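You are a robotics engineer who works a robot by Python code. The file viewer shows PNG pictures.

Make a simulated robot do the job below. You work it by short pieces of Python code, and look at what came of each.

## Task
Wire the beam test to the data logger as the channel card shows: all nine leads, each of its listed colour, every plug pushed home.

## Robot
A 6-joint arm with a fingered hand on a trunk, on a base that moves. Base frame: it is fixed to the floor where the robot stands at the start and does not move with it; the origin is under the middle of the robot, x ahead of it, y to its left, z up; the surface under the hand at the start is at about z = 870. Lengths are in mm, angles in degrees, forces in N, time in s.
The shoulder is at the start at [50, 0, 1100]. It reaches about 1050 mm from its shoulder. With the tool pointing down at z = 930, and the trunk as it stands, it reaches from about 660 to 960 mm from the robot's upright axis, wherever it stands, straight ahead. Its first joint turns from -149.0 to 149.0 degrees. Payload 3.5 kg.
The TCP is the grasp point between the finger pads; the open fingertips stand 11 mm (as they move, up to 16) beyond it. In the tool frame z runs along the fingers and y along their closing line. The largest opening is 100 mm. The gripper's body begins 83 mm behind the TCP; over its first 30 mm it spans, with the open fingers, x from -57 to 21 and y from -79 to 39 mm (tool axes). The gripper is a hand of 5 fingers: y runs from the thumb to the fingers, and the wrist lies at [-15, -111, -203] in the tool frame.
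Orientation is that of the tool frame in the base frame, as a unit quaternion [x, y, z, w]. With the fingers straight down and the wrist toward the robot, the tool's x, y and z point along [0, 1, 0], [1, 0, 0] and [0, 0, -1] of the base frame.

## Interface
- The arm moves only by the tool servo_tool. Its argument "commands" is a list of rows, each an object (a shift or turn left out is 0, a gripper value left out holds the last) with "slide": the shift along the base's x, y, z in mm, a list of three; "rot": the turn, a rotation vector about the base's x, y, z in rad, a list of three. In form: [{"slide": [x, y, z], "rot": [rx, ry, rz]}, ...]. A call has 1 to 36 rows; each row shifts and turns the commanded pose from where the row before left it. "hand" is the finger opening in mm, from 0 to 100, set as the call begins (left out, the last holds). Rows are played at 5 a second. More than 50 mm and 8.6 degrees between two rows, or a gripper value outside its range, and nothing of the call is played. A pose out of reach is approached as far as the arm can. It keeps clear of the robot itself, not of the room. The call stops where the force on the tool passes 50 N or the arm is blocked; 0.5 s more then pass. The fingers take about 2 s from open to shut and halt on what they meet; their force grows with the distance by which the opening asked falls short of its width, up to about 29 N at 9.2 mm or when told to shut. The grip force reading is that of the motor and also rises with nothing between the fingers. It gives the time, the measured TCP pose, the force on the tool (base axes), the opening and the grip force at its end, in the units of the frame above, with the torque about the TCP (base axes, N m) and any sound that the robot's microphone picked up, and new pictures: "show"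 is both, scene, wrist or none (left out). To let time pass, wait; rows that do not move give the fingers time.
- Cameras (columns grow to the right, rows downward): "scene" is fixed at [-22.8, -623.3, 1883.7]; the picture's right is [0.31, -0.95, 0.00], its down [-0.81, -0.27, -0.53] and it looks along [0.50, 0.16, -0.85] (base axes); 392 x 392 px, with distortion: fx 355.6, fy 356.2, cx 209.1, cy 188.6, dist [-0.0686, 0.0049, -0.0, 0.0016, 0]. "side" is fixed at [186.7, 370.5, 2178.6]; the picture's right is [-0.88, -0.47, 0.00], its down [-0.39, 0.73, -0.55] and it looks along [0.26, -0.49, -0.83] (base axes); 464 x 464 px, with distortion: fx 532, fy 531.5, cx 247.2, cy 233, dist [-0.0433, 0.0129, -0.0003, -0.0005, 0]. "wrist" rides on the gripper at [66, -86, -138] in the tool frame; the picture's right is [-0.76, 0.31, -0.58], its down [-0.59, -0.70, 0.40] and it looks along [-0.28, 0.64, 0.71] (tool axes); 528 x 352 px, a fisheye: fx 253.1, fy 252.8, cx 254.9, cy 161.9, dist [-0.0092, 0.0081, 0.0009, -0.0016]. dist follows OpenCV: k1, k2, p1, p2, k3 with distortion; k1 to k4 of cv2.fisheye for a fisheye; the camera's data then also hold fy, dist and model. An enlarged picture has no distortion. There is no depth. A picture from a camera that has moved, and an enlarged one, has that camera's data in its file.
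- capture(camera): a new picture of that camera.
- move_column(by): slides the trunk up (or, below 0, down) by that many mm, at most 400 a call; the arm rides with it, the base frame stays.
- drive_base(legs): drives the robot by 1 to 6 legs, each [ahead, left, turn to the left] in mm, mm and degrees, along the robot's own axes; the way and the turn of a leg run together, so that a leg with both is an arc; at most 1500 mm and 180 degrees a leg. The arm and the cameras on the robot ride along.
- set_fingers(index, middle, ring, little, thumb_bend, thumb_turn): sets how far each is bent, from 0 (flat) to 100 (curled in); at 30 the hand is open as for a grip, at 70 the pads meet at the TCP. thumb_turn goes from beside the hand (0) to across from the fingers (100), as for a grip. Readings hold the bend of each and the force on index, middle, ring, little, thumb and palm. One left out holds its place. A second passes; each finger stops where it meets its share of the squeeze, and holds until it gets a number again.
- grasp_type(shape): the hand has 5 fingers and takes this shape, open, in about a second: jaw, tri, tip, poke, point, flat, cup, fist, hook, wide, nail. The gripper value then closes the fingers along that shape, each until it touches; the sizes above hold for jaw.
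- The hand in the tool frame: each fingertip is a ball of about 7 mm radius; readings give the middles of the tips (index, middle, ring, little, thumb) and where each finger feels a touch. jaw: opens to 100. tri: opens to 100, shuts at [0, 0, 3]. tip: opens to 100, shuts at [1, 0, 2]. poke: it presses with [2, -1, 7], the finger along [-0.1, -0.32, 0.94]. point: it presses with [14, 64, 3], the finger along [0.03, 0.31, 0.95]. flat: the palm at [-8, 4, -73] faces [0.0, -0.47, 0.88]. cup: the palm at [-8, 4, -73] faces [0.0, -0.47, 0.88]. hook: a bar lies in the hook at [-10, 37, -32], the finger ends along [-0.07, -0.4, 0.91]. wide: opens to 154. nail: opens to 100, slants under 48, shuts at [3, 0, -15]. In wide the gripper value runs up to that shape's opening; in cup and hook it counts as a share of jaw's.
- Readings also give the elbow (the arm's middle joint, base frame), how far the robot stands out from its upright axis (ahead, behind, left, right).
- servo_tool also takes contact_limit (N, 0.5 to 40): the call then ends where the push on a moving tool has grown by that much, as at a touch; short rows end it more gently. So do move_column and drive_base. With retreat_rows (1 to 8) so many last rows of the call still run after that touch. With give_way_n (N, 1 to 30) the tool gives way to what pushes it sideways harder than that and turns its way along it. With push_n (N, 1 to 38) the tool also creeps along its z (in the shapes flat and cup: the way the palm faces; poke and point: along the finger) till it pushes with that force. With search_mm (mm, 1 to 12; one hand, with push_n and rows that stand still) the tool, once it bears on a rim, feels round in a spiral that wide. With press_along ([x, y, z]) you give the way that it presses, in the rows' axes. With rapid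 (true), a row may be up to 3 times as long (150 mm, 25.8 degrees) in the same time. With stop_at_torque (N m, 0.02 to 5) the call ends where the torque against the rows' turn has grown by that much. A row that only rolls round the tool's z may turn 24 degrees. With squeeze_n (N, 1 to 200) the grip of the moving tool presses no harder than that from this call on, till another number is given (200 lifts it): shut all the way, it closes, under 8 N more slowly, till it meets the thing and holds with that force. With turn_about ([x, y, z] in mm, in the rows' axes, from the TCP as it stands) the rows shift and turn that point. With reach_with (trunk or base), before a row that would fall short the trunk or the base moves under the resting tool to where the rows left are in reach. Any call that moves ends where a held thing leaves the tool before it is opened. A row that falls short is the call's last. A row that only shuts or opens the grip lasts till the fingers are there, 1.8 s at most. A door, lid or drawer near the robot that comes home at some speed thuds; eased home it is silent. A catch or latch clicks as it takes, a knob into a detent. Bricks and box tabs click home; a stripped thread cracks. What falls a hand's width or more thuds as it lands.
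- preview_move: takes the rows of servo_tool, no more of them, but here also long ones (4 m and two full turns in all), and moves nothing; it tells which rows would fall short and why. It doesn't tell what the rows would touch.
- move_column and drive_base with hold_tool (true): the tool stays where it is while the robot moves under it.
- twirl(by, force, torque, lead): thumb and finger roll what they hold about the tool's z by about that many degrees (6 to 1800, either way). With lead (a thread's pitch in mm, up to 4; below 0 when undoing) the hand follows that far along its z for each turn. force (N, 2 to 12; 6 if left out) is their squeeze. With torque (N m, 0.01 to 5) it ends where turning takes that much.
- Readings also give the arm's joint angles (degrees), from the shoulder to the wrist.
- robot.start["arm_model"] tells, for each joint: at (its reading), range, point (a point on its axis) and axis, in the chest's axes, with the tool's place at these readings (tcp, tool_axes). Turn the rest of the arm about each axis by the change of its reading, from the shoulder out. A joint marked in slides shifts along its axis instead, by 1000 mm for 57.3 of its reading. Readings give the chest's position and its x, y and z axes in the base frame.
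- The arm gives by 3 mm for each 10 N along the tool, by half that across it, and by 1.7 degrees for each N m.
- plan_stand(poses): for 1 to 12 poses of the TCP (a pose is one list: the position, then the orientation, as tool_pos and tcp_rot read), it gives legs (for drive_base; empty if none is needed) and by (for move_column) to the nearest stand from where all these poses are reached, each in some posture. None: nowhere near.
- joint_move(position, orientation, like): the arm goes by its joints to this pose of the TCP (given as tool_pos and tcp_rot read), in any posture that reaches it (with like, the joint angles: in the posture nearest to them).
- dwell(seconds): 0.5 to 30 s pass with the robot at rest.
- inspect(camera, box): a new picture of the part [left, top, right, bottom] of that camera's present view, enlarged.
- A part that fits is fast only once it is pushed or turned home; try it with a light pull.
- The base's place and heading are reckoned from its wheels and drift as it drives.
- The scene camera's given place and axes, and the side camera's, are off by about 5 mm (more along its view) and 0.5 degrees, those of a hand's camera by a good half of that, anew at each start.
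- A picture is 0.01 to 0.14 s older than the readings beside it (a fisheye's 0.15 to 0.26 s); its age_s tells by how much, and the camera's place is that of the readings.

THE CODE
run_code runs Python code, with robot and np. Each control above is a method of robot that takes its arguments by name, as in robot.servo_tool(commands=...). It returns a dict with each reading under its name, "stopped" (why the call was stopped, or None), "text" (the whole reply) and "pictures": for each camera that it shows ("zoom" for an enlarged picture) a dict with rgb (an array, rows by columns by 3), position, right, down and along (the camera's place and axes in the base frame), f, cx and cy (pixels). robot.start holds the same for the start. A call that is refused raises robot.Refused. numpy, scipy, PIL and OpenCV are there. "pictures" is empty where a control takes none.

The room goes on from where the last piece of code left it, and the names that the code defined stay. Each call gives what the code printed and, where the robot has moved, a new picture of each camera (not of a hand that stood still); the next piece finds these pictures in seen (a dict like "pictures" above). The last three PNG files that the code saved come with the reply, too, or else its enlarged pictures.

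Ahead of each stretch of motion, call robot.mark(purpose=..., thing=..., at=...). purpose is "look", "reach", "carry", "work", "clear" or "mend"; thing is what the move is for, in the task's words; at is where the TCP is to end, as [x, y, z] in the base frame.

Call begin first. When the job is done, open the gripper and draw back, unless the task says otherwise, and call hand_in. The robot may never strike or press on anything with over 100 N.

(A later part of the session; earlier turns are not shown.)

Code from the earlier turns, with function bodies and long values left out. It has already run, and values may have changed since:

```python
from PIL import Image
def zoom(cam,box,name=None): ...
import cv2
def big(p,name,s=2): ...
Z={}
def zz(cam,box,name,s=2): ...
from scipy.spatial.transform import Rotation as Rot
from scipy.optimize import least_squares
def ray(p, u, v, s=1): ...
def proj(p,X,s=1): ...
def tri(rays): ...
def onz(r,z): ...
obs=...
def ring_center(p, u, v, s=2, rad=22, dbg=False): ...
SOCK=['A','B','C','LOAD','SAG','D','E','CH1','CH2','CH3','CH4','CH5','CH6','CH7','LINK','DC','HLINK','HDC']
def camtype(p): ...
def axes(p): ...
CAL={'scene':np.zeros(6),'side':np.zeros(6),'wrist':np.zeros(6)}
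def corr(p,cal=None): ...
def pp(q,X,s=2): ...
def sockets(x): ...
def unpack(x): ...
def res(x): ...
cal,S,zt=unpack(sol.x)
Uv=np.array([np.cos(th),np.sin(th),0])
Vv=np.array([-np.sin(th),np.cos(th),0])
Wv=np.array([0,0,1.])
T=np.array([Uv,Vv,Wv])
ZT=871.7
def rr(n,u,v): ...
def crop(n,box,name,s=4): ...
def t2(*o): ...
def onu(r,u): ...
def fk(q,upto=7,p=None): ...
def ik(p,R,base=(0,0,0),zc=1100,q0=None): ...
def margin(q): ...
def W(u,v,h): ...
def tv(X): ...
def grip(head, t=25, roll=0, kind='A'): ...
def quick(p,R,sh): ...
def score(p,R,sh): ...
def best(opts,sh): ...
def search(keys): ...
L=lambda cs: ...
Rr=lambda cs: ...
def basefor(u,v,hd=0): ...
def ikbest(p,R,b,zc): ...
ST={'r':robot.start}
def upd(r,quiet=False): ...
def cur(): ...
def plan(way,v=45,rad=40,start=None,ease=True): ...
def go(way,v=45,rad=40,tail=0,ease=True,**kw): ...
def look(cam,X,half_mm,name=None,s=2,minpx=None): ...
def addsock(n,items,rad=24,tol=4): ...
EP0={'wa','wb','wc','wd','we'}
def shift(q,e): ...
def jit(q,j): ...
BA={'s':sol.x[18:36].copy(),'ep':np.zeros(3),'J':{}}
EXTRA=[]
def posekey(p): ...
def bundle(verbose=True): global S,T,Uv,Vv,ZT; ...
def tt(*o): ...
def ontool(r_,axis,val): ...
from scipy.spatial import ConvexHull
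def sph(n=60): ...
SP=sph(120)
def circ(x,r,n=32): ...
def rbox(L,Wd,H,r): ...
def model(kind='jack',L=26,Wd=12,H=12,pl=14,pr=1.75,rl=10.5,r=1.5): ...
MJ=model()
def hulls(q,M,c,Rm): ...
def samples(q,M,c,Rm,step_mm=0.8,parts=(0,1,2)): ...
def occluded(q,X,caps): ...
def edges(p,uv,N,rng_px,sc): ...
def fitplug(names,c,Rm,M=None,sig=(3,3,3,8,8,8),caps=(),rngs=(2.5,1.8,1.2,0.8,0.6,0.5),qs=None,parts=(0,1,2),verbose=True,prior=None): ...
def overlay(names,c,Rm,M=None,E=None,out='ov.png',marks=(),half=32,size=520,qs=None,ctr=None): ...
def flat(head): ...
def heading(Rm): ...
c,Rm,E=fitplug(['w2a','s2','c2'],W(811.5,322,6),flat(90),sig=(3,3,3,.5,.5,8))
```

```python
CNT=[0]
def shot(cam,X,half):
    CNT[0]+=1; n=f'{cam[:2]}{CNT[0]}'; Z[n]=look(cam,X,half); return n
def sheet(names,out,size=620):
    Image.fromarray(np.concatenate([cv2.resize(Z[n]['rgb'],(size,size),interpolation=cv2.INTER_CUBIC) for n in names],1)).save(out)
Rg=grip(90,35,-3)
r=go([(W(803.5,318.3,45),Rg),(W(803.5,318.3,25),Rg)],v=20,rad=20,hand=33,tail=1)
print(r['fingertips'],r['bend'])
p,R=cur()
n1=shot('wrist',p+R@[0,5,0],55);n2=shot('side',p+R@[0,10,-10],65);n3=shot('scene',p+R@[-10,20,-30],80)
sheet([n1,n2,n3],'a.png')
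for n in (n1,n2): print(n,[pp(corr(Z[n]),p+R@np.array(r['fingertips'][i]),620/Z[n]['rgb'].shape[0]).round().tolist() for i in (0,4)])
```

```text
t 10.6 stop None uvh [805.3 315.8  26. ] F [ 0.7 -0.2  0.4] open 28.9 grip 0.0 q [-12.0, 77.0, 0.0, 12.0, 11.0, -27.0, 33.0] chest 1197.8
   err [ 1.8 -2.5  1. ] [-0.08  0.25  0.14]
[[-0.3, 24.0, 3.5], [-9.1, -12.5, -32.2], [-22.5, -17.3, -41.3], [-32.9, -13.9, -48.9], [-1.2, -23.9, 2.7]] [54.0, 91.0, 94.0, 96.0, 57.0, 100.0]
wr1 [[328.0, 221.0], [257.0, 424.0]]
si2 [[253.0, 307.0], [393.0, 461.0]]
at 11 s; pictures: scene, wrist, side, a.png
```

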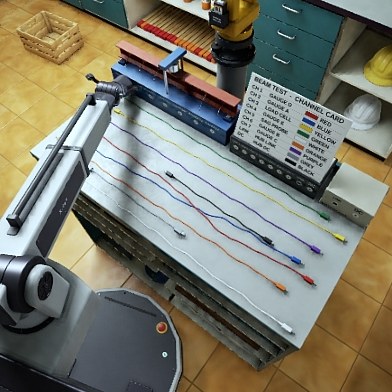

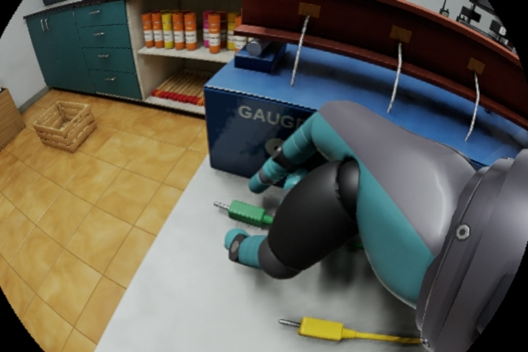

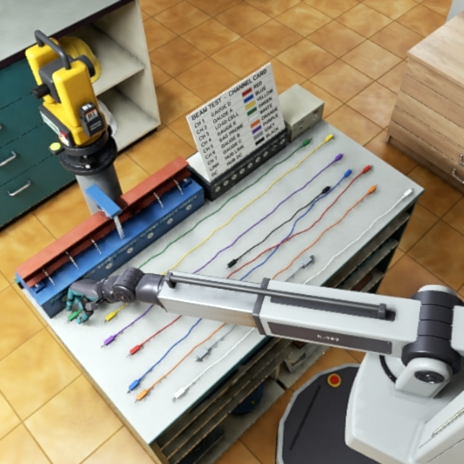

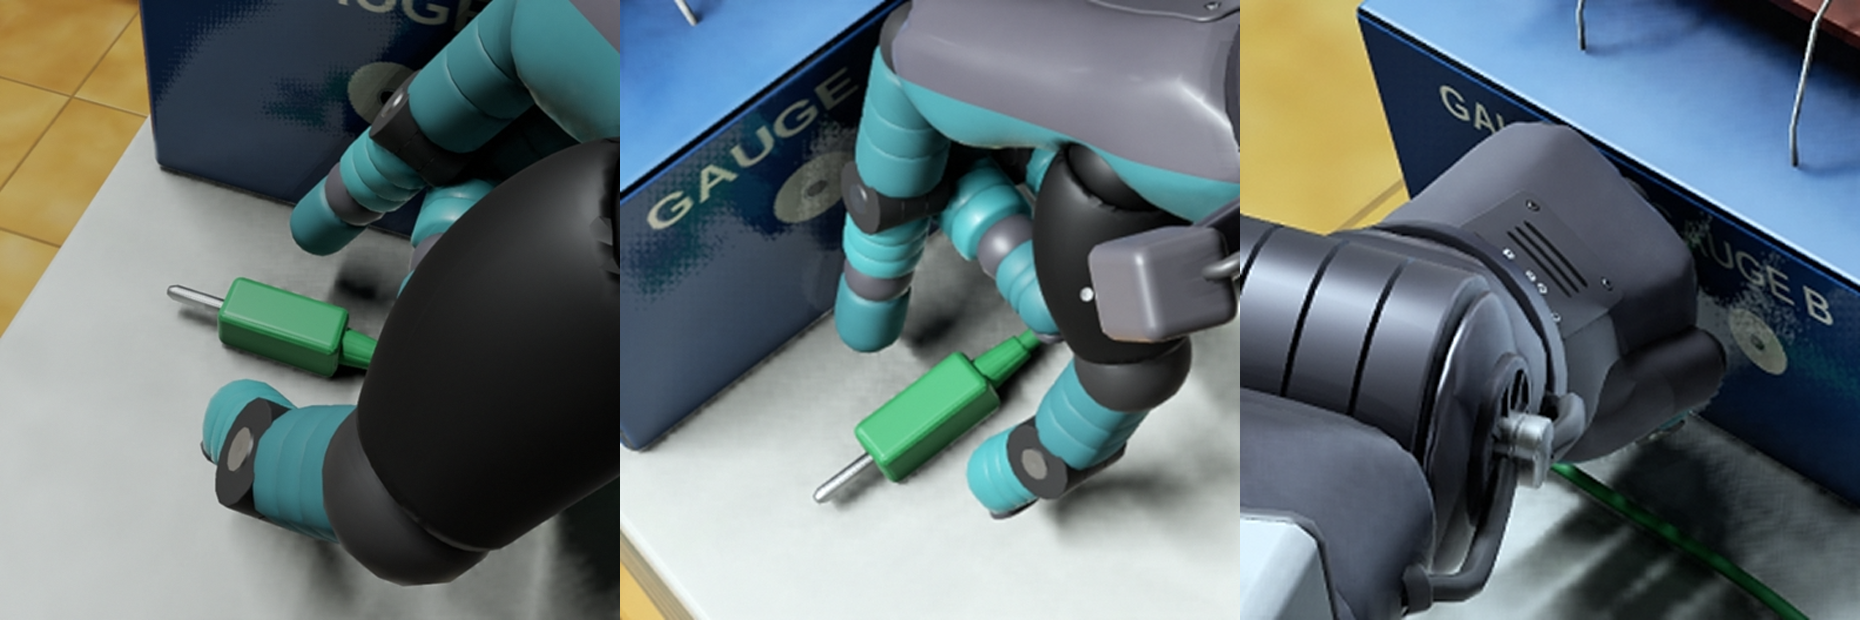

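```python
w0=robot.start['pictures']['wrist']
def ortho(A): U_,_,Vt=np.linalg.svd(A); return U_@Vt
def relcam(r,w):
    R=Rot.from_quat(r['tcp_rot']).as_matrix(); return R.T@(w['position']-r['tool_pos']),ortho(axes(w))@R
print(relcam(robot.start,w0)); print(relcam(ST['r'],Z[n1]))
CP,CA=relcam(robot.start,w0)
def toolof(w):
    R=ortho(axes(w)).T@CA; return w['position']-R@CP,R
for n in ['w2a',n1]:
    a,B=toolof(Z[n]); print(tv(a),np.degrees(T@Rot.from_matrix(B@Rg.T).as_rotvec()))
c,Rm,E=fitplug([n1,n2],W(811.3,322.4,6),flat(90),sig=(3,3,3,.5,.5,8)); print(tv(c),heading(Rm))
def spheres(n,pts):
    return [(n,)+tuple(np.array(a)) for a in pts]
k1=1056/620;k2=928/620
p,R=cur()
print('idx tip',tt((n1,321*k1,224*k1),(n2,(867-620)*k2,321*k2)))
print('th tip',tt((n1,243*k1,416*k1),(n2,(1003-620)*k2,474*k2)))
print('PIP',t2((n1,397*k1,101*k1),(n2,(857-620)*k2,194*k2)))
```

```text
(array([  67.4 ,  -86.9 , -138.72]), array([[-0.76,  0.31, -0.58],
       [-0.59, -0.7 ,  0.4 ],
       [-0.28,  0.64,  0.71]]))
(array([  67.64,  -86.96, -137.96]), array([[-0.76,  0.31, -0.58],
       [-0.59, -0.7 ,  0.4 ],
       [-0.28,  0.64,  0.71]]))
[788.24 318.83  76.66] [0.1  3.13 0.17]
[805.1  316.36  25.41] [-0.21  0.28  0.29]
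  fit [112, 147] med 0.56 dx [-0.01 -1.57 -2.58] [-4.3 -0.2 -0.2]
[812.87 322.39   3.42] (np.float64(89.77686640338456), np.float64(0.2504736169767303))
idx tip ([-0.6, 24.8, 7.7], [0.5, 0.5])
th tip ([-0.0, -22.9, 6.5], [0.7, 0.7])
PIP ([831.6, 308.1, 60.7], [0.4, 0.4])
at 11 s; pictures: none, as the robot has not moved
```

```python
def sync():
    w=robot.capture(camera='wrist')['pictures']['wrist']; p,R=toolof(w)
    r=dict(ST['r']); r['tool_pos']=p.tolist(); r['tcp_rot']=Rot.from_matrix(R).as_quat().tolist(); ST['r']=r; return p,R
sync()
r=go([(W(805.8,318.3,18),Rg),(W(805.8,318.3,5),Rg)],v=3,rad=3,ease=False,contact_limit=2.5)
print(r['text'])
p,R=sync(); print(tv(p))
n1=shot('wrist',p+R@[0,5,0],45);n2=shot('side',p+R@[0,10,-10],55)
sheet([n1,n2],'a.png',760)
```

```text
t 12.3 stop stopped in row 6: the force on the tool changed by as much as was asked; the commanded pose now lies on the row's line, as far along as the tool got uvh [806.3 317.6  15. ] F [0.2 0.5 1.8] open 28.8 grip 0.0 q [-12.0, 76.0, 0.0, 12.0, 10.0, -25.0, 34.0] chest 1197.8
   err [ 0.5 -0.7 10. ] [ 0.19 -0.26 -0.28]
time_s: 12.3
tool_pos: [865.0, 52.0, 884.0]
tcp_rot: [0.768, 0.565, 0.261, -0.155]
force: [0.3, 0.4, 1.8]
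moment: [0.0, 0.02, -0.02]
opening: 28.8
gripper_force: 0.0
shape: tip
bend: [54.0, 91.0, 94.0, 96.0, 57.0, 100.0]
finger forces: [0.1, 0.0, 0.1, 0.0, 1.2, 0.0]
fingertips: [[-0.3, 24.0, 3.5], [-9.1, -12.5, -32.2], [-22.5, -17.3, -41.3], [-32.9, -13.9, -48.9], [1.4, -23.4, 2.9]]
touch: [-, -, -, -, [-4.7, -24.9, 12.4]]
joint angles: [-11.9, 76.4, 0.0, 12.3, 10.5, -25.2, 34.0]
elbow: [615.6, -58.3, 1059.1]
joints allow a turn about the tool's z of: [90.0, 0.0]
trunk travel left (down, up): [-693.0, 17.0]
robot x, y, heading: [1.0, -171.2, 0.3]
stands out: [898.0, 310.0, 310.0, 310.0]
chest position: [-0.2, -172.6, 1197.8]
chest axes: [[1.0, -0.0002, 0.0005], [0.0002, 1.0, -0.0009], [-0.0005, 0.0009, 1.0]]
stopped in row 6: the force on the tool changed by as much as was asked; the commanded pose now lies on the row's line, as far along as the tool got
[806.4  317.65  15.56]
at 12 s; pictures: scene, wrist, side, a.png
```

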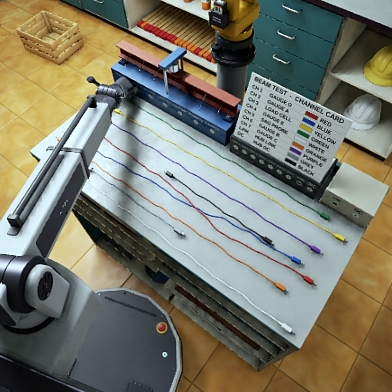

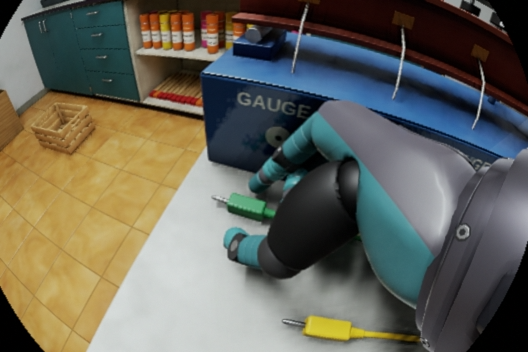

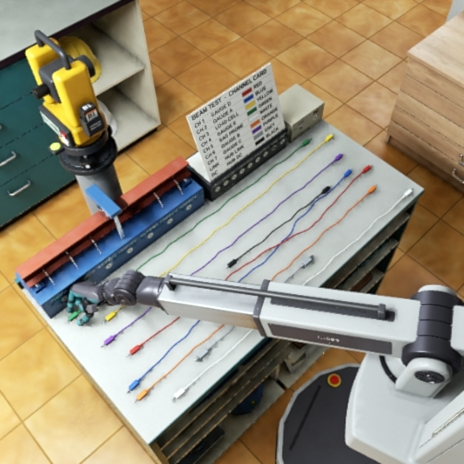

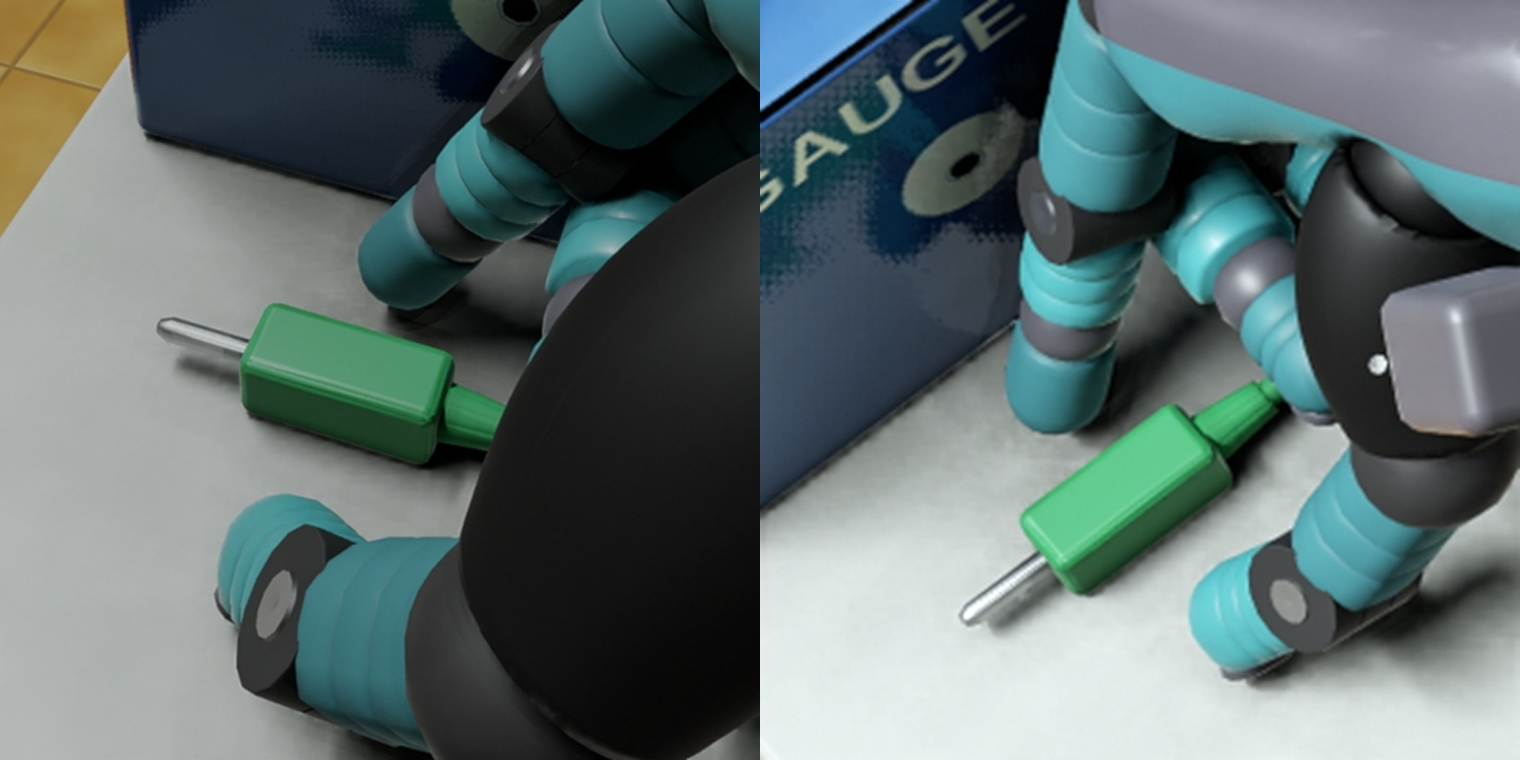

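```python
r=ST['r']; p,R=cur(); print('touch z',(p+R@[-4.7,-24.9,12.4])[2])
k=1056/760;k2=928/760
obs['greenLtip']+=[(n1,158*k,326*k),(n2,202*k2,622*k2)]
obs['rigFLbot']+=[(n1,144*k,133*k)]
import inspect as _i
ZPRIOR=[875.8,0.3]
def bundle(verbose=True):
    global S,Uv,Vv,T,ZT
    free=[k for k in obs if k not in SOCK and len(obs[k])>1]
    names=sorted({o[0] for k in obs for o in obs[k]}|{e[0] for e in EXTRA})
    keys=sorted({posekey(Z[n]) for n in names if camtype(Z[n])=='wrist'})
    allk=SOCK+free
    byp={n:[(allk.index(k),o[1],o[2],0.6 if k in SOCK else 2.5) for k in allk for o in obs[k] if o[0]==n] for n in names}
    byp={n:np.array(v) for n,v in byp.items() if v}
    for k in free:
        if k not in S: S[k]=tri([rr(*o) for o in obs[k]])[0]
    nf=len(free); ct={n:camtype(Z[n]) for n in names}; AX={n:ortho(axes(Z[n])) for n in names}; ki={n:keys.index(posekey(Z[n])) for n in names if ct[n]=='wrist'}
    x0=np.r_[CAL['scene'],CAL['side'],CAL['wrist'],BA['s'],BA['ep'],np.concatenate([S[k] for k in free]),np.concatenate([BA['J'].get(k,np.zeros(6)) for k in keys])]
    tips=[i for i,k in enumerate(allk) if k.endswith('tip')]
    rv=lambda v:cv2.Rodrigues(np.ascontiguousarray(v))[0]
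    def un(x):
        cal={'scene':x[0:6],'side':x[6:12],'wrist':x[12:18]}; s=sockets(x[18:35])
        X=np.r_[np.array([s[k] for k in SOCK]),x[39:39+3*nf].reshape(-1,3)]
        return cal,X,x[39+3*nf:].reshape(-1,6)
    def res(x):
        cal,X,J=un(x); r=[]; Mc={c:rv(cal[c][3:]).T for c in cal}; Mj=[rv(j[3:]) for j in J]; Me=rv(np.array([0,0,x[38]])); ce=np.array([0,-170,0.])
        def cam(n,j=True):
            o=Z[n]['position']+cal[ct[n]][:3]@AX[n]; A=Mc[ct[n]]@AX[n]
            if j and ct[n]=='wrist':
                c=o+A[2]*170; M=Mj[ki[n]]; o=M@(o-c)+c+J[ki[n],:3]; A=A@M.T
            if n in EP0: o=Me@(o-ce)+ce+[x[36],x[37],0]; A=A@Me.T
            return o,A
        def pj(n,o,A,Y):
            d=(Y-o)@A.T; return (d[...,:2]/d[...,2:]*Z[n]['f']+[Z[n]['cx']+.5,Z[n]['cy']+.5])*2-.5
        for n,a in byp.items():
            r.append(((pj(n,*cam(n),X[a[:,0].astype(int)])-a[:,1:3])/a[:,3:4]).ravel())
        for n,u,v,Y,sg in EXTRA: r.append((pj(n,*cam(n,False),Y)-[u,v])/sg)
        r.append((X[tips,2]-x[35])/0.7); r.append([(x[35]-ZPRIOR[0])/ZPRIOR[1]])
        for c,sp,sr in [('scene',5,0.45),('side',5,0.45),('wrist',2.5,0.3)]:
            r+= [cal[c][:3]/np.array([sp,sp,sp*2]),cal[c][3:]/np.radians(sr)]
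        r.append(x[36:39]/[3,3,0.005]); r.append((J/[.5,.5,.5,.002,.002,.002]).ravel())
        return np.concatenate(r)
    so=least_squares(res,x0,x_scale='jac',loss='soft_l1',max_nfev=25)
    cal,X,J=un(so.x); CAL.update(cal); BA['s']=so.x[18:36].copy(); BA['ep']=so.x[36:39].copy(); BA['J'].update(dict(zip(keys,J)))
    S.update(dict(zip(allk,X))); ZT=870.0
    if verbose:
        print('cost',so.cost,len(so.fun),'ep',so.x[36:39],'th',np.degrees(so.x[[21,26,33]]),'zt',so.x[35])
        for c in cal: print(c,cal[c][:3],np.degrees(cal[c][3:]))
        print('J',np.c_[J[:,:3],np.degrees(J[:,3:])][-8:])
        for k in ['A','E','CH1','CH7','HDC']: print(k,S[k],tv(S[k]))
        cov=np.linalg.inv(so.jac.T@so.jac); print('sd',np.sqrt(np.diag(cov))[18:36])
bundle()
for H_ in (10,11,12,13):
  for W_ in (11,12,13):
    M=model(Wd=W_,H=H_)
    c,Rm,E=fitplug([n1,n2,'c2'],W(811.5,322.4,H_/2),flat(90),M=M,sig=(3,3,3,.1,.1,8),verbose=False)
    q=corr(Z[n1]); X,N,I,sc=samples(q,M,c,Rm,parts=(0,)); t,ok=edges(Z[n1],pp(q,c+X@Rm.T,1),N,0.9*sc,sc)
    q=corr(Z[n2]); X,N,I,sc2=samples(q,M,c,Rm,parts=(0,)); t2_,ok2=edges(Z[n2],pp(q,c+X@Rm.T,1),N,0.9*sc2,sc2)
    print(H_,W_,tv(c),np.round([np.median(t[ok])/sc,np.median(abs(t[ok]))/sc,np.median(t2_[ok2])/sc2,np.median(abs(t2_[ok2]))/sc2],2))
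```

```text
touch z 870.4019306616755
cost 25.616554563040282 337 ep [-0.4   2.69  0.  ] th [-18.06 -18.07 -17.92] zt 875.8150284451832
scene [-0.34 -0.45 11.76] [-0.26  0.24 -0.1 ]
side [2.83 1.22 1.38] [0.12 0.28 0.07]
wrist [0.49 1.85 2.55] [-0.    0.17  0.08]
J [[ 0.14 -0.15 -0.03  0.02 -0.06 -0.01]
 [-0.01  0.06  0.03 -0.06  0.05 -0.03]
 [ 0.27  0.38  0.3   0.04 -0.04 -0.  ]
 [-0.47 -0.24 -0.34 -0.01  0.01  0.02]]
A [903.27  33.55 915.38] [848.37 311.92  45.38]
E [ 769.15 -377.76  915.38] [ 848.37 -120.7    45.38]
CH1 [ 727.78 -476.87  915.24] [ 839.76 -227.75   45.24]
CH7 [ 664.37 -671.27  915.24] [ 839.74 -432.23   45.24]
HDC [ 591.91 -896.3   915.42] [ 840.61 -668.64   45.42]
sd [2.57 1.28 0.63 0.   0.21 3.09 2.   0.63 0.   0.11 0.21 0.23 3.75 2.96 0.73 0.   0.3  0.3 ]
10 11 [811.58 322.08   4.48] [0.09 0.11 0.15 0.15]
10 12 [811.24 322.14   6.95] [0.68 0.68 0.22 0.22]
10 13 [810.89 322.04   7.17] [ 0.18  0.36 -0.11  0.2 ]
11 11 [811.25 322.16   6.94] [0.63 0.63 0.26 0.26]
11 12 [811.33 322.11   6.32] [0.29 0.35 0.03 0.04]
11 13 [811.09 322.06   7.19] [ 0.03  0.08 -0.17  0.55]
12 11 [811.44 322.1    6.18] [ 0.28  0.33 -0.03  0.05]
12 12 [811.63 322.09   6.05] [ 0.24  0.26 -0.09  0.33]
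12 13 [811.08 322.08   6.75] [-0.02  0.21  0.04  0.49]
13 11 [811.54 322.12   5.96] [ 0.14  0.24 -0.04  0.06]
13 12 [811.42 322.05   6.26] [ 0.09  0.15 -0.05  0.11]
13 13 [811.66 322.1    5.62] [-0.1   0.24 -0.06  0.32]
at 12 s; pictures: none, as the robot has not moved
```

```python
Rg=grip(90,35,3)
r=go([(W(801.5,318.0,12.8),Rg)],v=20,tail=0)
print(r['finger forces'],r.get('touch'))
r=upd(robot.servo_tool(commands=[{'slide':[0,0,0]}]*2,hand=0,squeeze_n=20)); print(r['text'])
p,R=sync()
n1=shot('wrist',p+R@[0,0,0],45);n2=shot('side',p+R@[0,5,-5],50)
sheet([n1,n2],'a.png',760)
```

```text
t 13.4 stop None uvh [800.9 317.2  12.9] F [0.7 0.4 2.7] open 28.3 grip 0.1 q [-12.0, 77.0, 0.0, 13.0, 12.0, -31.0, 35.0] chest 1197.8
   err [-0.6 -0.8  0.1] [-0.28 -0.52 -0.44]
[2.2, 0.1, 0.1, 0.0, 0.8, 0.1] [[-5.3, 27.7, 10.0], None, None, None, [-6.0, -25.7, 11.6]]
t 14.3 stop None uvh [801.3 317.3  12.1] F [-0.9 -0.7  2. ] open 17.4 grip 0.1 q [-12.0, 77.0, 0.0, 13.0, 12.0, -31.0, 35.0] chest 1197.8
time_s: 14.3
tool_pos: [860.2, 53.3, 882.1]
tcp_rot: [0.778, 0.553, 0.228, -0.192]
force: [-1.1, -0.4, 2.0]
mean force: [-0.32, 0.07, 2.15]
moment: [0.02, 0.01, 0.0]
opening: 17.4
gripper_force: 0.1
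shape: tip
bend: [62.0, 91.0, 94.0, 96.0, 64.0, 100.0]
finger forces: [0.0, 0.0, 0.0, 0.1, 2.0, 0.0]
fingertips: [[-0.3, 16.3, 3.0], [-9.1, -12.5, -32.2], [-22.5, -17.3, -41.3], [-32.9, -13.9, -48.9], [0.6, -15.8, 2.4]]
touch: [-, -, -, -, [-4.6, -16.5, 11.6]]
joint angles: [-11.6, 77.4, 0.0, 12.7, 12.0, -31.4, 35.0]
elbow: [626.8, -54.8, 1065.4]
joints allow a turn about the tool's z of: [80.0, -100.0]
trunk travel left (down, up): [-693.0, 17.0]
robot x, y, heading: [1.0, -171.2, 0.3]
stands out: [894.0, 310.0, 310.0, 310.0]
chest position: [-0.3, -172.6, 1197.8]
chest axes: [[1.0, -0.0002, 0.0006], [0.0002, 1.0, -0.0009], [-0.0006, 0.0009, 1.0]]
at 14 s; pictures: scene, wrist, side, a.png
```

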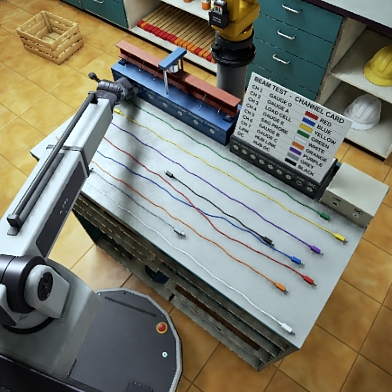

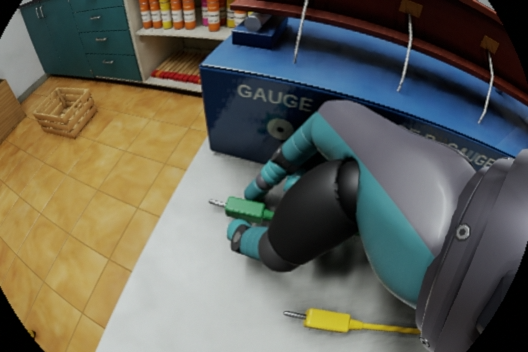

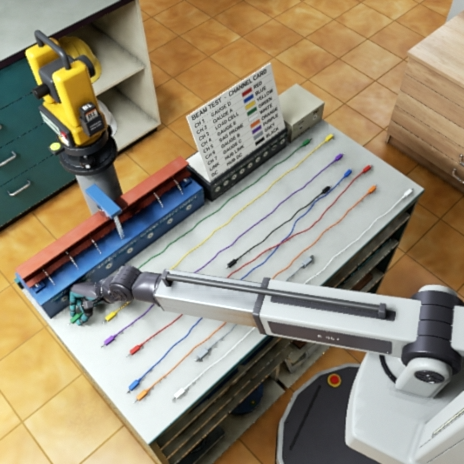

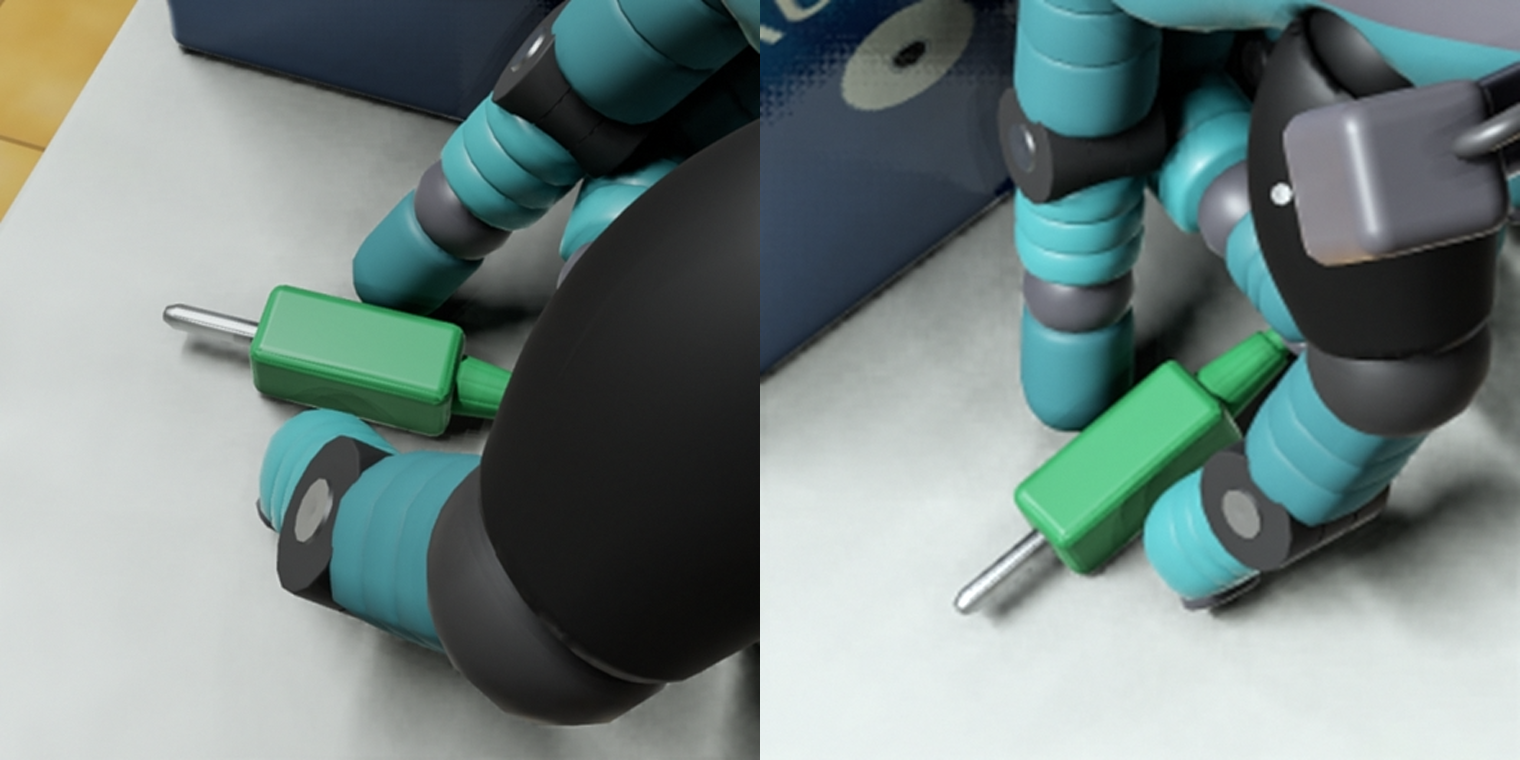

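```python
r=upd(robot.servo_tool(commands=[{'slide':[0,0,0]}]*4,hand=0,squeeze_n=20)); print(r['text'])
p,R=sync()
n1=shot('wrist',p+R@[0,0,0],45);n2=shot('side',p+R@[0,5,-5],50)
sheet([n1,n2],'a.png',760)
```

```text
t 15.6 stop None uvh [801.7 317.5  11.6] F [ 0.2 -0.   1.9] open 18.0 grip 9.1 q [-12.0, 77.0, 0.0, 13.0, 12.0, -31.0, 35.0] chest 1197.8
time_s: 15.6
tool_pos: [860.6, 53.3, 881.6]
tcp_rot: [0.778, 0.553, 0.229, -0.19]
force: [0.2, -0.1, 1.9]
mean force: [-0.28, 0.16, 1.15]
moment: [-0.05, 0.0, 0.02]
opening: 18.0
gripper_force: 9.1
shape: tip
bend: [66.0, 96.0, 98.0, 100.0, 68.0, 100.0]
finger forces: [6.1, 0.1, 0.0, 0.0, 7.0, 0.0]
fingertips: [[1.3, 13.3, 3.6], [-9.7, -14.8, -38.7], [-22.4, -19.4, -49.1], [-32.2, -17.9, -57.8], [0.8, -9.0, 0.9]]
touch: [[1.0, 9.3, 2.5], -, -, -, [0.9, -4.7, 2.9]]
joint angles: [-11.6, 77.4, 0.0, 12.7, 12.0, -31.3, 35.0]
elbow: [626.8, -54.1, 1065.5]
joints allow a turn about the tool's z of: [80.0, -100.0]
trunk travel left (down, up): [-693.0, 17.0]
robot x, y, heading: [1.0, -171.2, 0.3]
stands out: [891.0, 310.0, 310.0, 310.0]
chest position: [0.0, -172.6, 1197.8]
chest axes: [[1.0, -0.0003, 0.0004], [0.0003, 1.0, -0.001], [-0.0004, 0.001, 1.0]]
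at 16 s; pictures: scene, wrist, side, a.png
```

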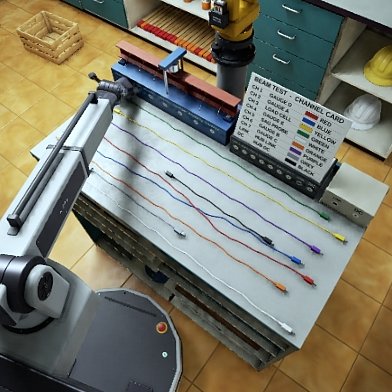

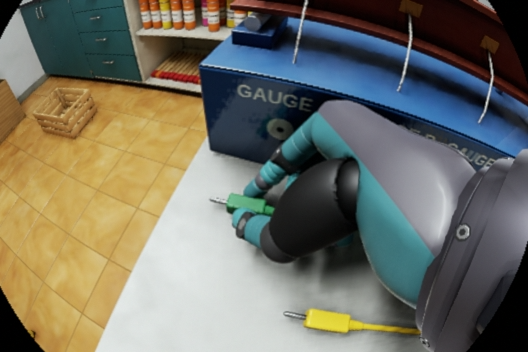

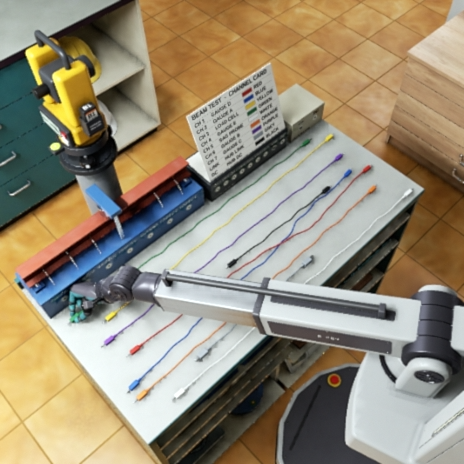

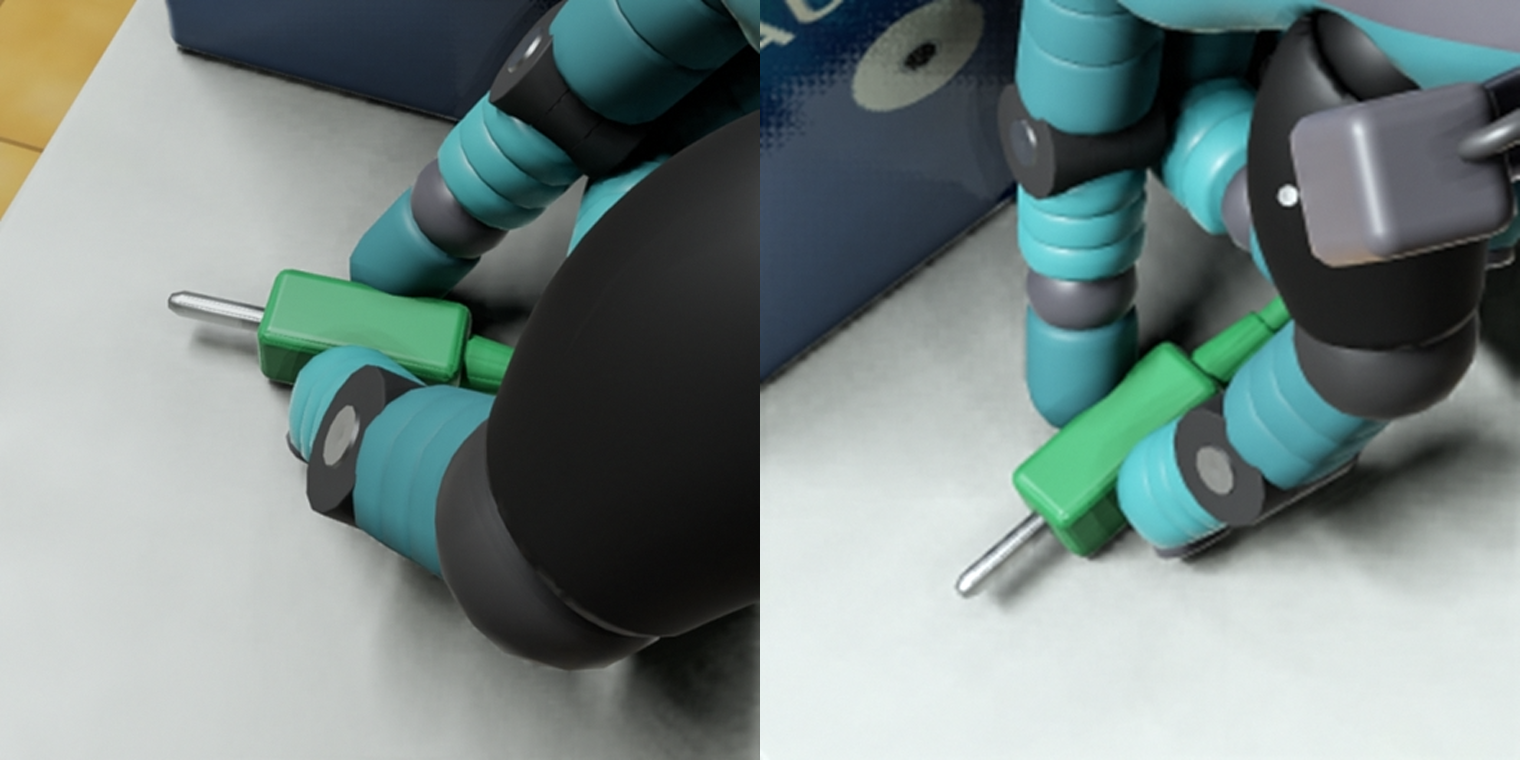

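```python
def handcaps(p,R,ft=None):
    ft=np.array(ft or ST['r']['fingertips']); i=ft[0]; t=ft[4]
    L=[(i,i+[1,6,-13],7.5),(i+[1,6,-13],[5,29,-33],8.5),([5,29,-33],[10,24,-76],11),
       (t,t+[0,-15,-13],9),(t+[0,-15,-13],t+[0,-15,-13],12.5),(t+[0,-15,-13],t+[0,-28,-40],11.5),(t+[0,-28,-40],[2,-30,-85],20)]
    return [(p+R@np.array(a,float),p+R@np.array(b,float),r_) for a,b,r_ in L]
def inhand(c,Rm,p,R): return R.T@(c-p),R.T@Rm
def toolfor(c,Rm,ih):
    R=Rm@ih[1].T; return c-R@ih[0],R
def rpy(Rm):
    h,pi_=heading(Rm); y=Rm[:,1]; return np.round([h,pi_,np.degrees(np.arcsin(y[2]))],1)
c,Rm,E=fitplug([n1,n2],W(804,322,6),flat(88),sig=(3,3,1,8,2,8),caps=handcaps(p,R)); print(tv(c),rpy(Rm))
overlay([n1,n2],c,Rm,out='b.png'); IH=inhand(c,Rm,p,R); print(IH[0])
def pre(k,gap,M=MJ,roll=0):
    Rs=flat(0)@Rot.from_euler('x',roll,degrees=True).as_matrix(); return toolfor(S[k]-Uv*(gap+M['tip']),Rs,IH)
pe,Re=pre('E',14); print(tv(pe))
robot.mark(purpose='carry',thing='green lead, to GAUGE E',at=pe.tolist())
r=go([(p+[0,0,30],R),(W(785,270,110),grip(65,35,3)),(W(775,0,105),grip(5,35,3)),(pe-Uv*18+[0,0,6],Re),(pe,Re)],v=40,rad=50,tail=1)
print(r['finger forces'],r['touch'])
p,R=sync()
n1=shot('wrist',S['E']-Uv*25,50);n2=shot('scene',S['E']-Uv*25,60);n3=shot('side',S['E']-Uv*25,60)
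sheet([n1,n2,n3],'a.png')
```

```text
fit [66, 77] med 0.53 dx [-0.39 -1.93 -1.94] [-3.8 -2.2  8.1]
[805.92 321.54   4.06] [96.2  1.9 -3.9]
[-0.    4.73  8.39]
[ 803.37 -116.29   52.96]
t 20.9 stop None uvh [ 803.9 -115.6   53. ] F [-0.8 -0.2 -0.5] open 17.0 grip 9.2 q [5.0, 81.0, 0.0, 8.0, -43.0, -70.0, 134.0] chest 1197.8
   err [0.6 0.7 0. ] [-0.03 -0.47  0.15]
[5.9, 0.0, 0.0, 0.1, 6.0, 0.0] [[1.4, 8.2, 3.3], None, None, None, [0.8, -4.1, 3.0]]
at 21 s; pictures: scene, wrist, side, b.png, a.png
```

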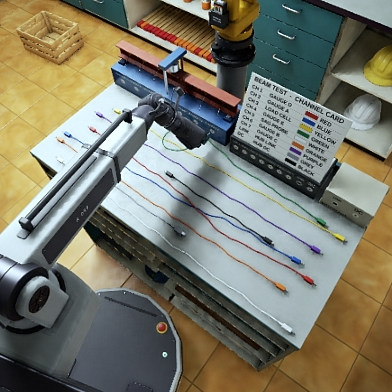

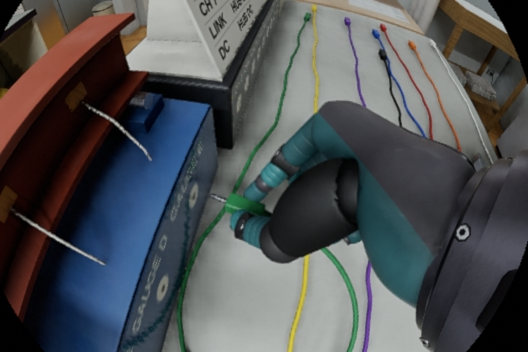

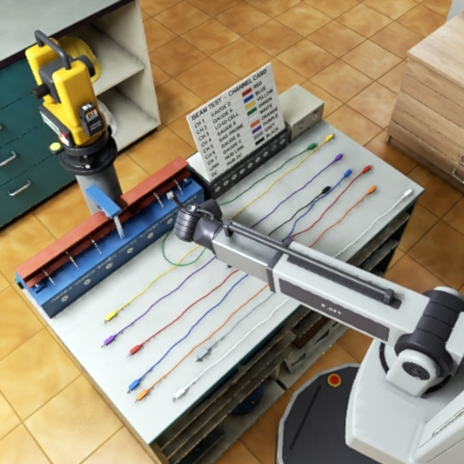

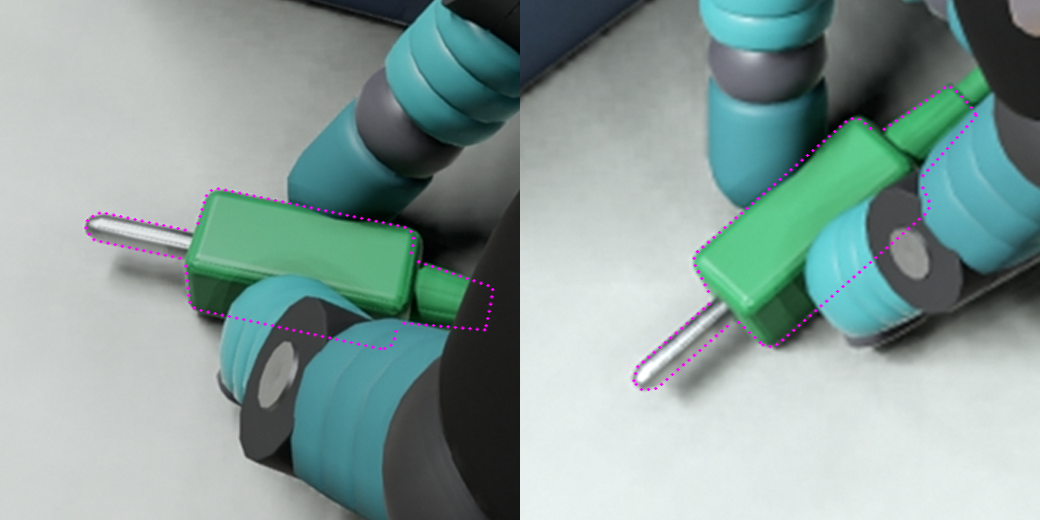

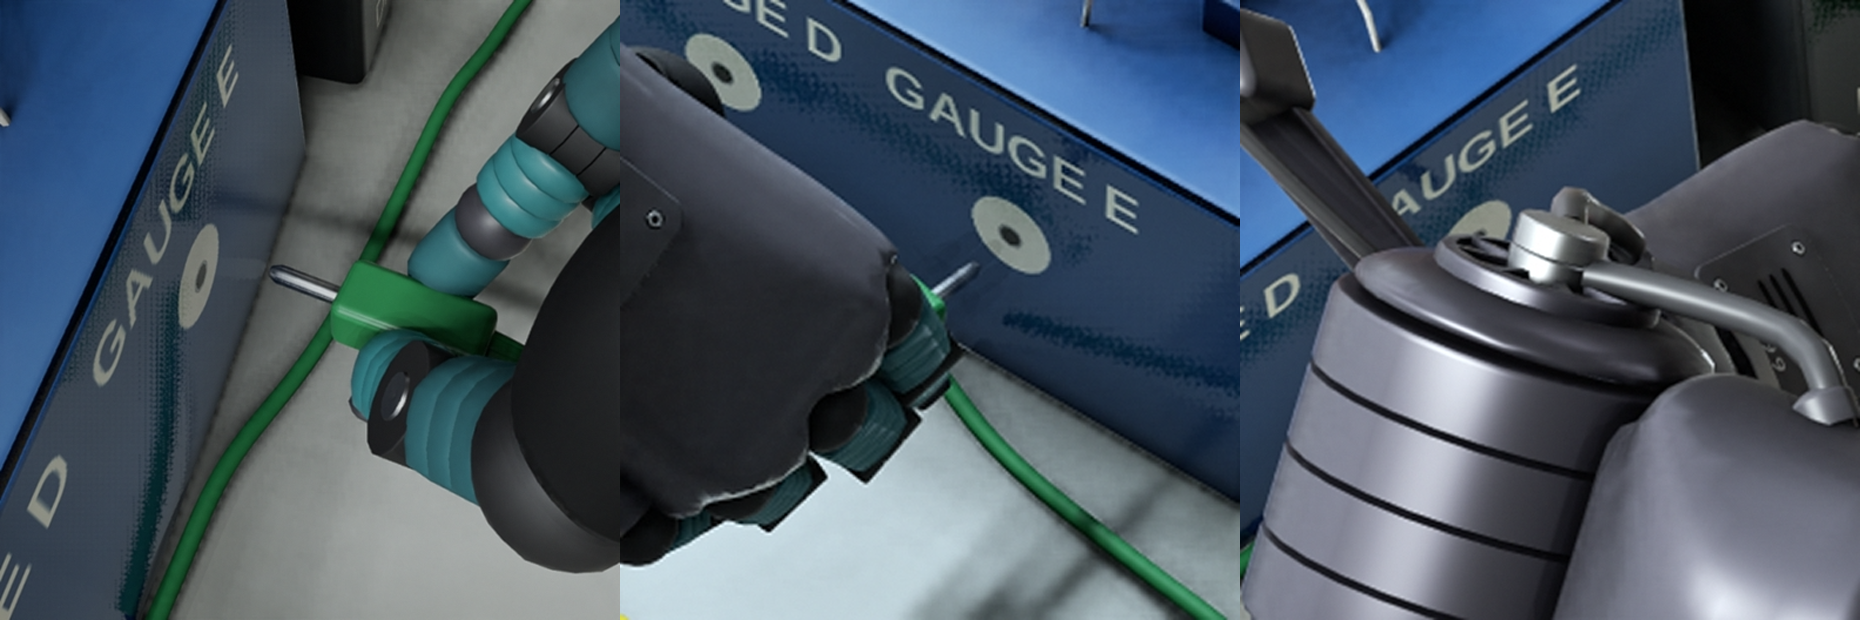

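```python
def ringfit(n,k,q=None,rngs=(5,2.5,1.2,0.7),caps=(),RR=9.3):
    # image shift (px) that puts the socket's ring on the picture
    q=dict(q or corr(Z[n])); a=np.linspace(0,2*np.pi,72,endpoint=False); D=np.outer(np.cos(a),Vv)+np.outer(np.sin(a),Wv)
    sc=q['f']/((S[k]-q['position'])@q['along']); x=np.zeros(3)
    g=cv2.GaussianBlur(Z[n]['rgb'].astype(np.float32)[...,:2].mean(2),(0,0),1.0)
    X=S[k]+D*RR; uv=pp(q,X,1); vis=~occluded(q,X,caps)
    tg=np.roll(uv,-1,0)-np.roll(uv,1,0); N=np.c_[tg[:,1],-tg[:,0]]; N/=np.linalg.norm(N,axis=1)[:,None]
    if ((uv-uv.mean(0))*N).sum()<0: N=-N
    samp=lambda P_:cv2.remap(g,P_[...,0].astype(np.float32),P_[...,1].astype(np.float32),cv2.INTER_LINEAR,borderMode=cv2.BORDER_REPLICATE)
    w=int(rngs[0]*sc); gx=np.array([(i,j) for i in range(-w,w+1) for j in range(-w,w+1)],float)
    d=max(1.5,0.35*sc); sco=np.clip(samp(uv[None,vis]+gx[:,None]-N[None,vis]*d)-samp(uv[None,vis]+gx[:,None]+N[None,vis]*d),-10,30).sum(1)
    x[:2]=gx[sco.argmax()]
    for rg in (0.8,0.5,0.4):
        uv=pp(q,S[k]+D*(RR+x[2]),1)+x[:2]; ts=np.arange(-max(rg*sc,2),max(rg*sc,2)+.01,0.25)
        G=uv[:,None]+ts[None,:,None]*N[:,None]; e=samp(G-N[:,None])-samp(G+N[:,None]); j=e.argmax(1); ok=vis&(e.max(1)>5)&(j>0)&(j<len(ts)-1)
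        Eg=uv+ts[j][:,None]*N
        so=least_squares(lambda x:np.r_[((pp(q,S[k]+D*(RR+x[2]),1)+x[:2]-Eg)*N).sum(1)[ok]/0.3,x[2]/0.3],x,loss='cauchy'); x=so.x
    return x,sc,int(ok.sum()),float(np.median(abs(so.fun)))
def local(names,k,caps=(),record=True,ks=None):
    qs={}
    for n in names:
        q=corr(Z[n]); sh=[]
        for kk in (ks or {}).get(n,[k]):
            x,sc,m,med=ringfit(n,kk,caps=caps); print('  ring',n,kk,(x[:2]/sc).round(2),'dr',x[2].round(2),m,round(med,2)); sh.append(x[:2])
            if record and m>50 and camtype(Z[n])=='wrist':
                u=(pp(q,S[kk],1)+x[:2]+.5)*2-.5; obs[kk]=[o for o in obs[kk] if o[0]!=n]+[(n,u[0],u[1])]
        x=np.mean(sh,0); q['cx']+=x[0];q['cy']+=x[1]; qs[n]=q
    return qs
def measure(k,names,M=MJ,sig=(2,2,2,8,5,5),ks=None,rngs=(2.5,1.8,1.2,0.8,0.6,0.5)):
    global IH
    p,R=cur(); caps=handcaps(p,R); qs=local(names,k,caps,ks=ks)
    c,Rm,E=fitplug(names,p+R@IH[0],R@IH[1],M=M,sig=sig,caps=caps,qs=qs,rngs=rngs)
    tip=c+Rm[:,0]*M['tip']; IH=inhand(c,Rm,p,R)
    print('tip - socket',(T@(tip-S[k])).round(2),'yaw/pitch/roll',rpy(Rm),'in hand',IH[0].round(1))
    a=np.linspace(0,2*np.pi,4,endpoint=False)
    overlay(names,c,Rm,M,out='b.png',qs=qs,marks=[S[k]]+[S[k]+9.3*(np.cos(t)*Vv+np.sin(t)*Wv) for t in a],ctr=tip-Uv*4,half=30,size=700 if len(names)<3 else 560)
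    return c,Rm
c,Rm=measure('E',[n1,n2])
```

```text
ring wr10 E [0.9  3.09] dr 0.18 72 0.75
  ring sc11 E [0.1  0.14] dr 0.21 72 0.17
  fit [43, 39] med 0.7 dx [ 1.67 -0.93  2.32] [17.3 -3.6  0.1]
tip - socket [-12.81   1.22   4.29] yaw/pitch/roll [-0.1  4.  17.5] in hand [2.8 5.2 7.3]
at 21 s; pictures: b.png
```

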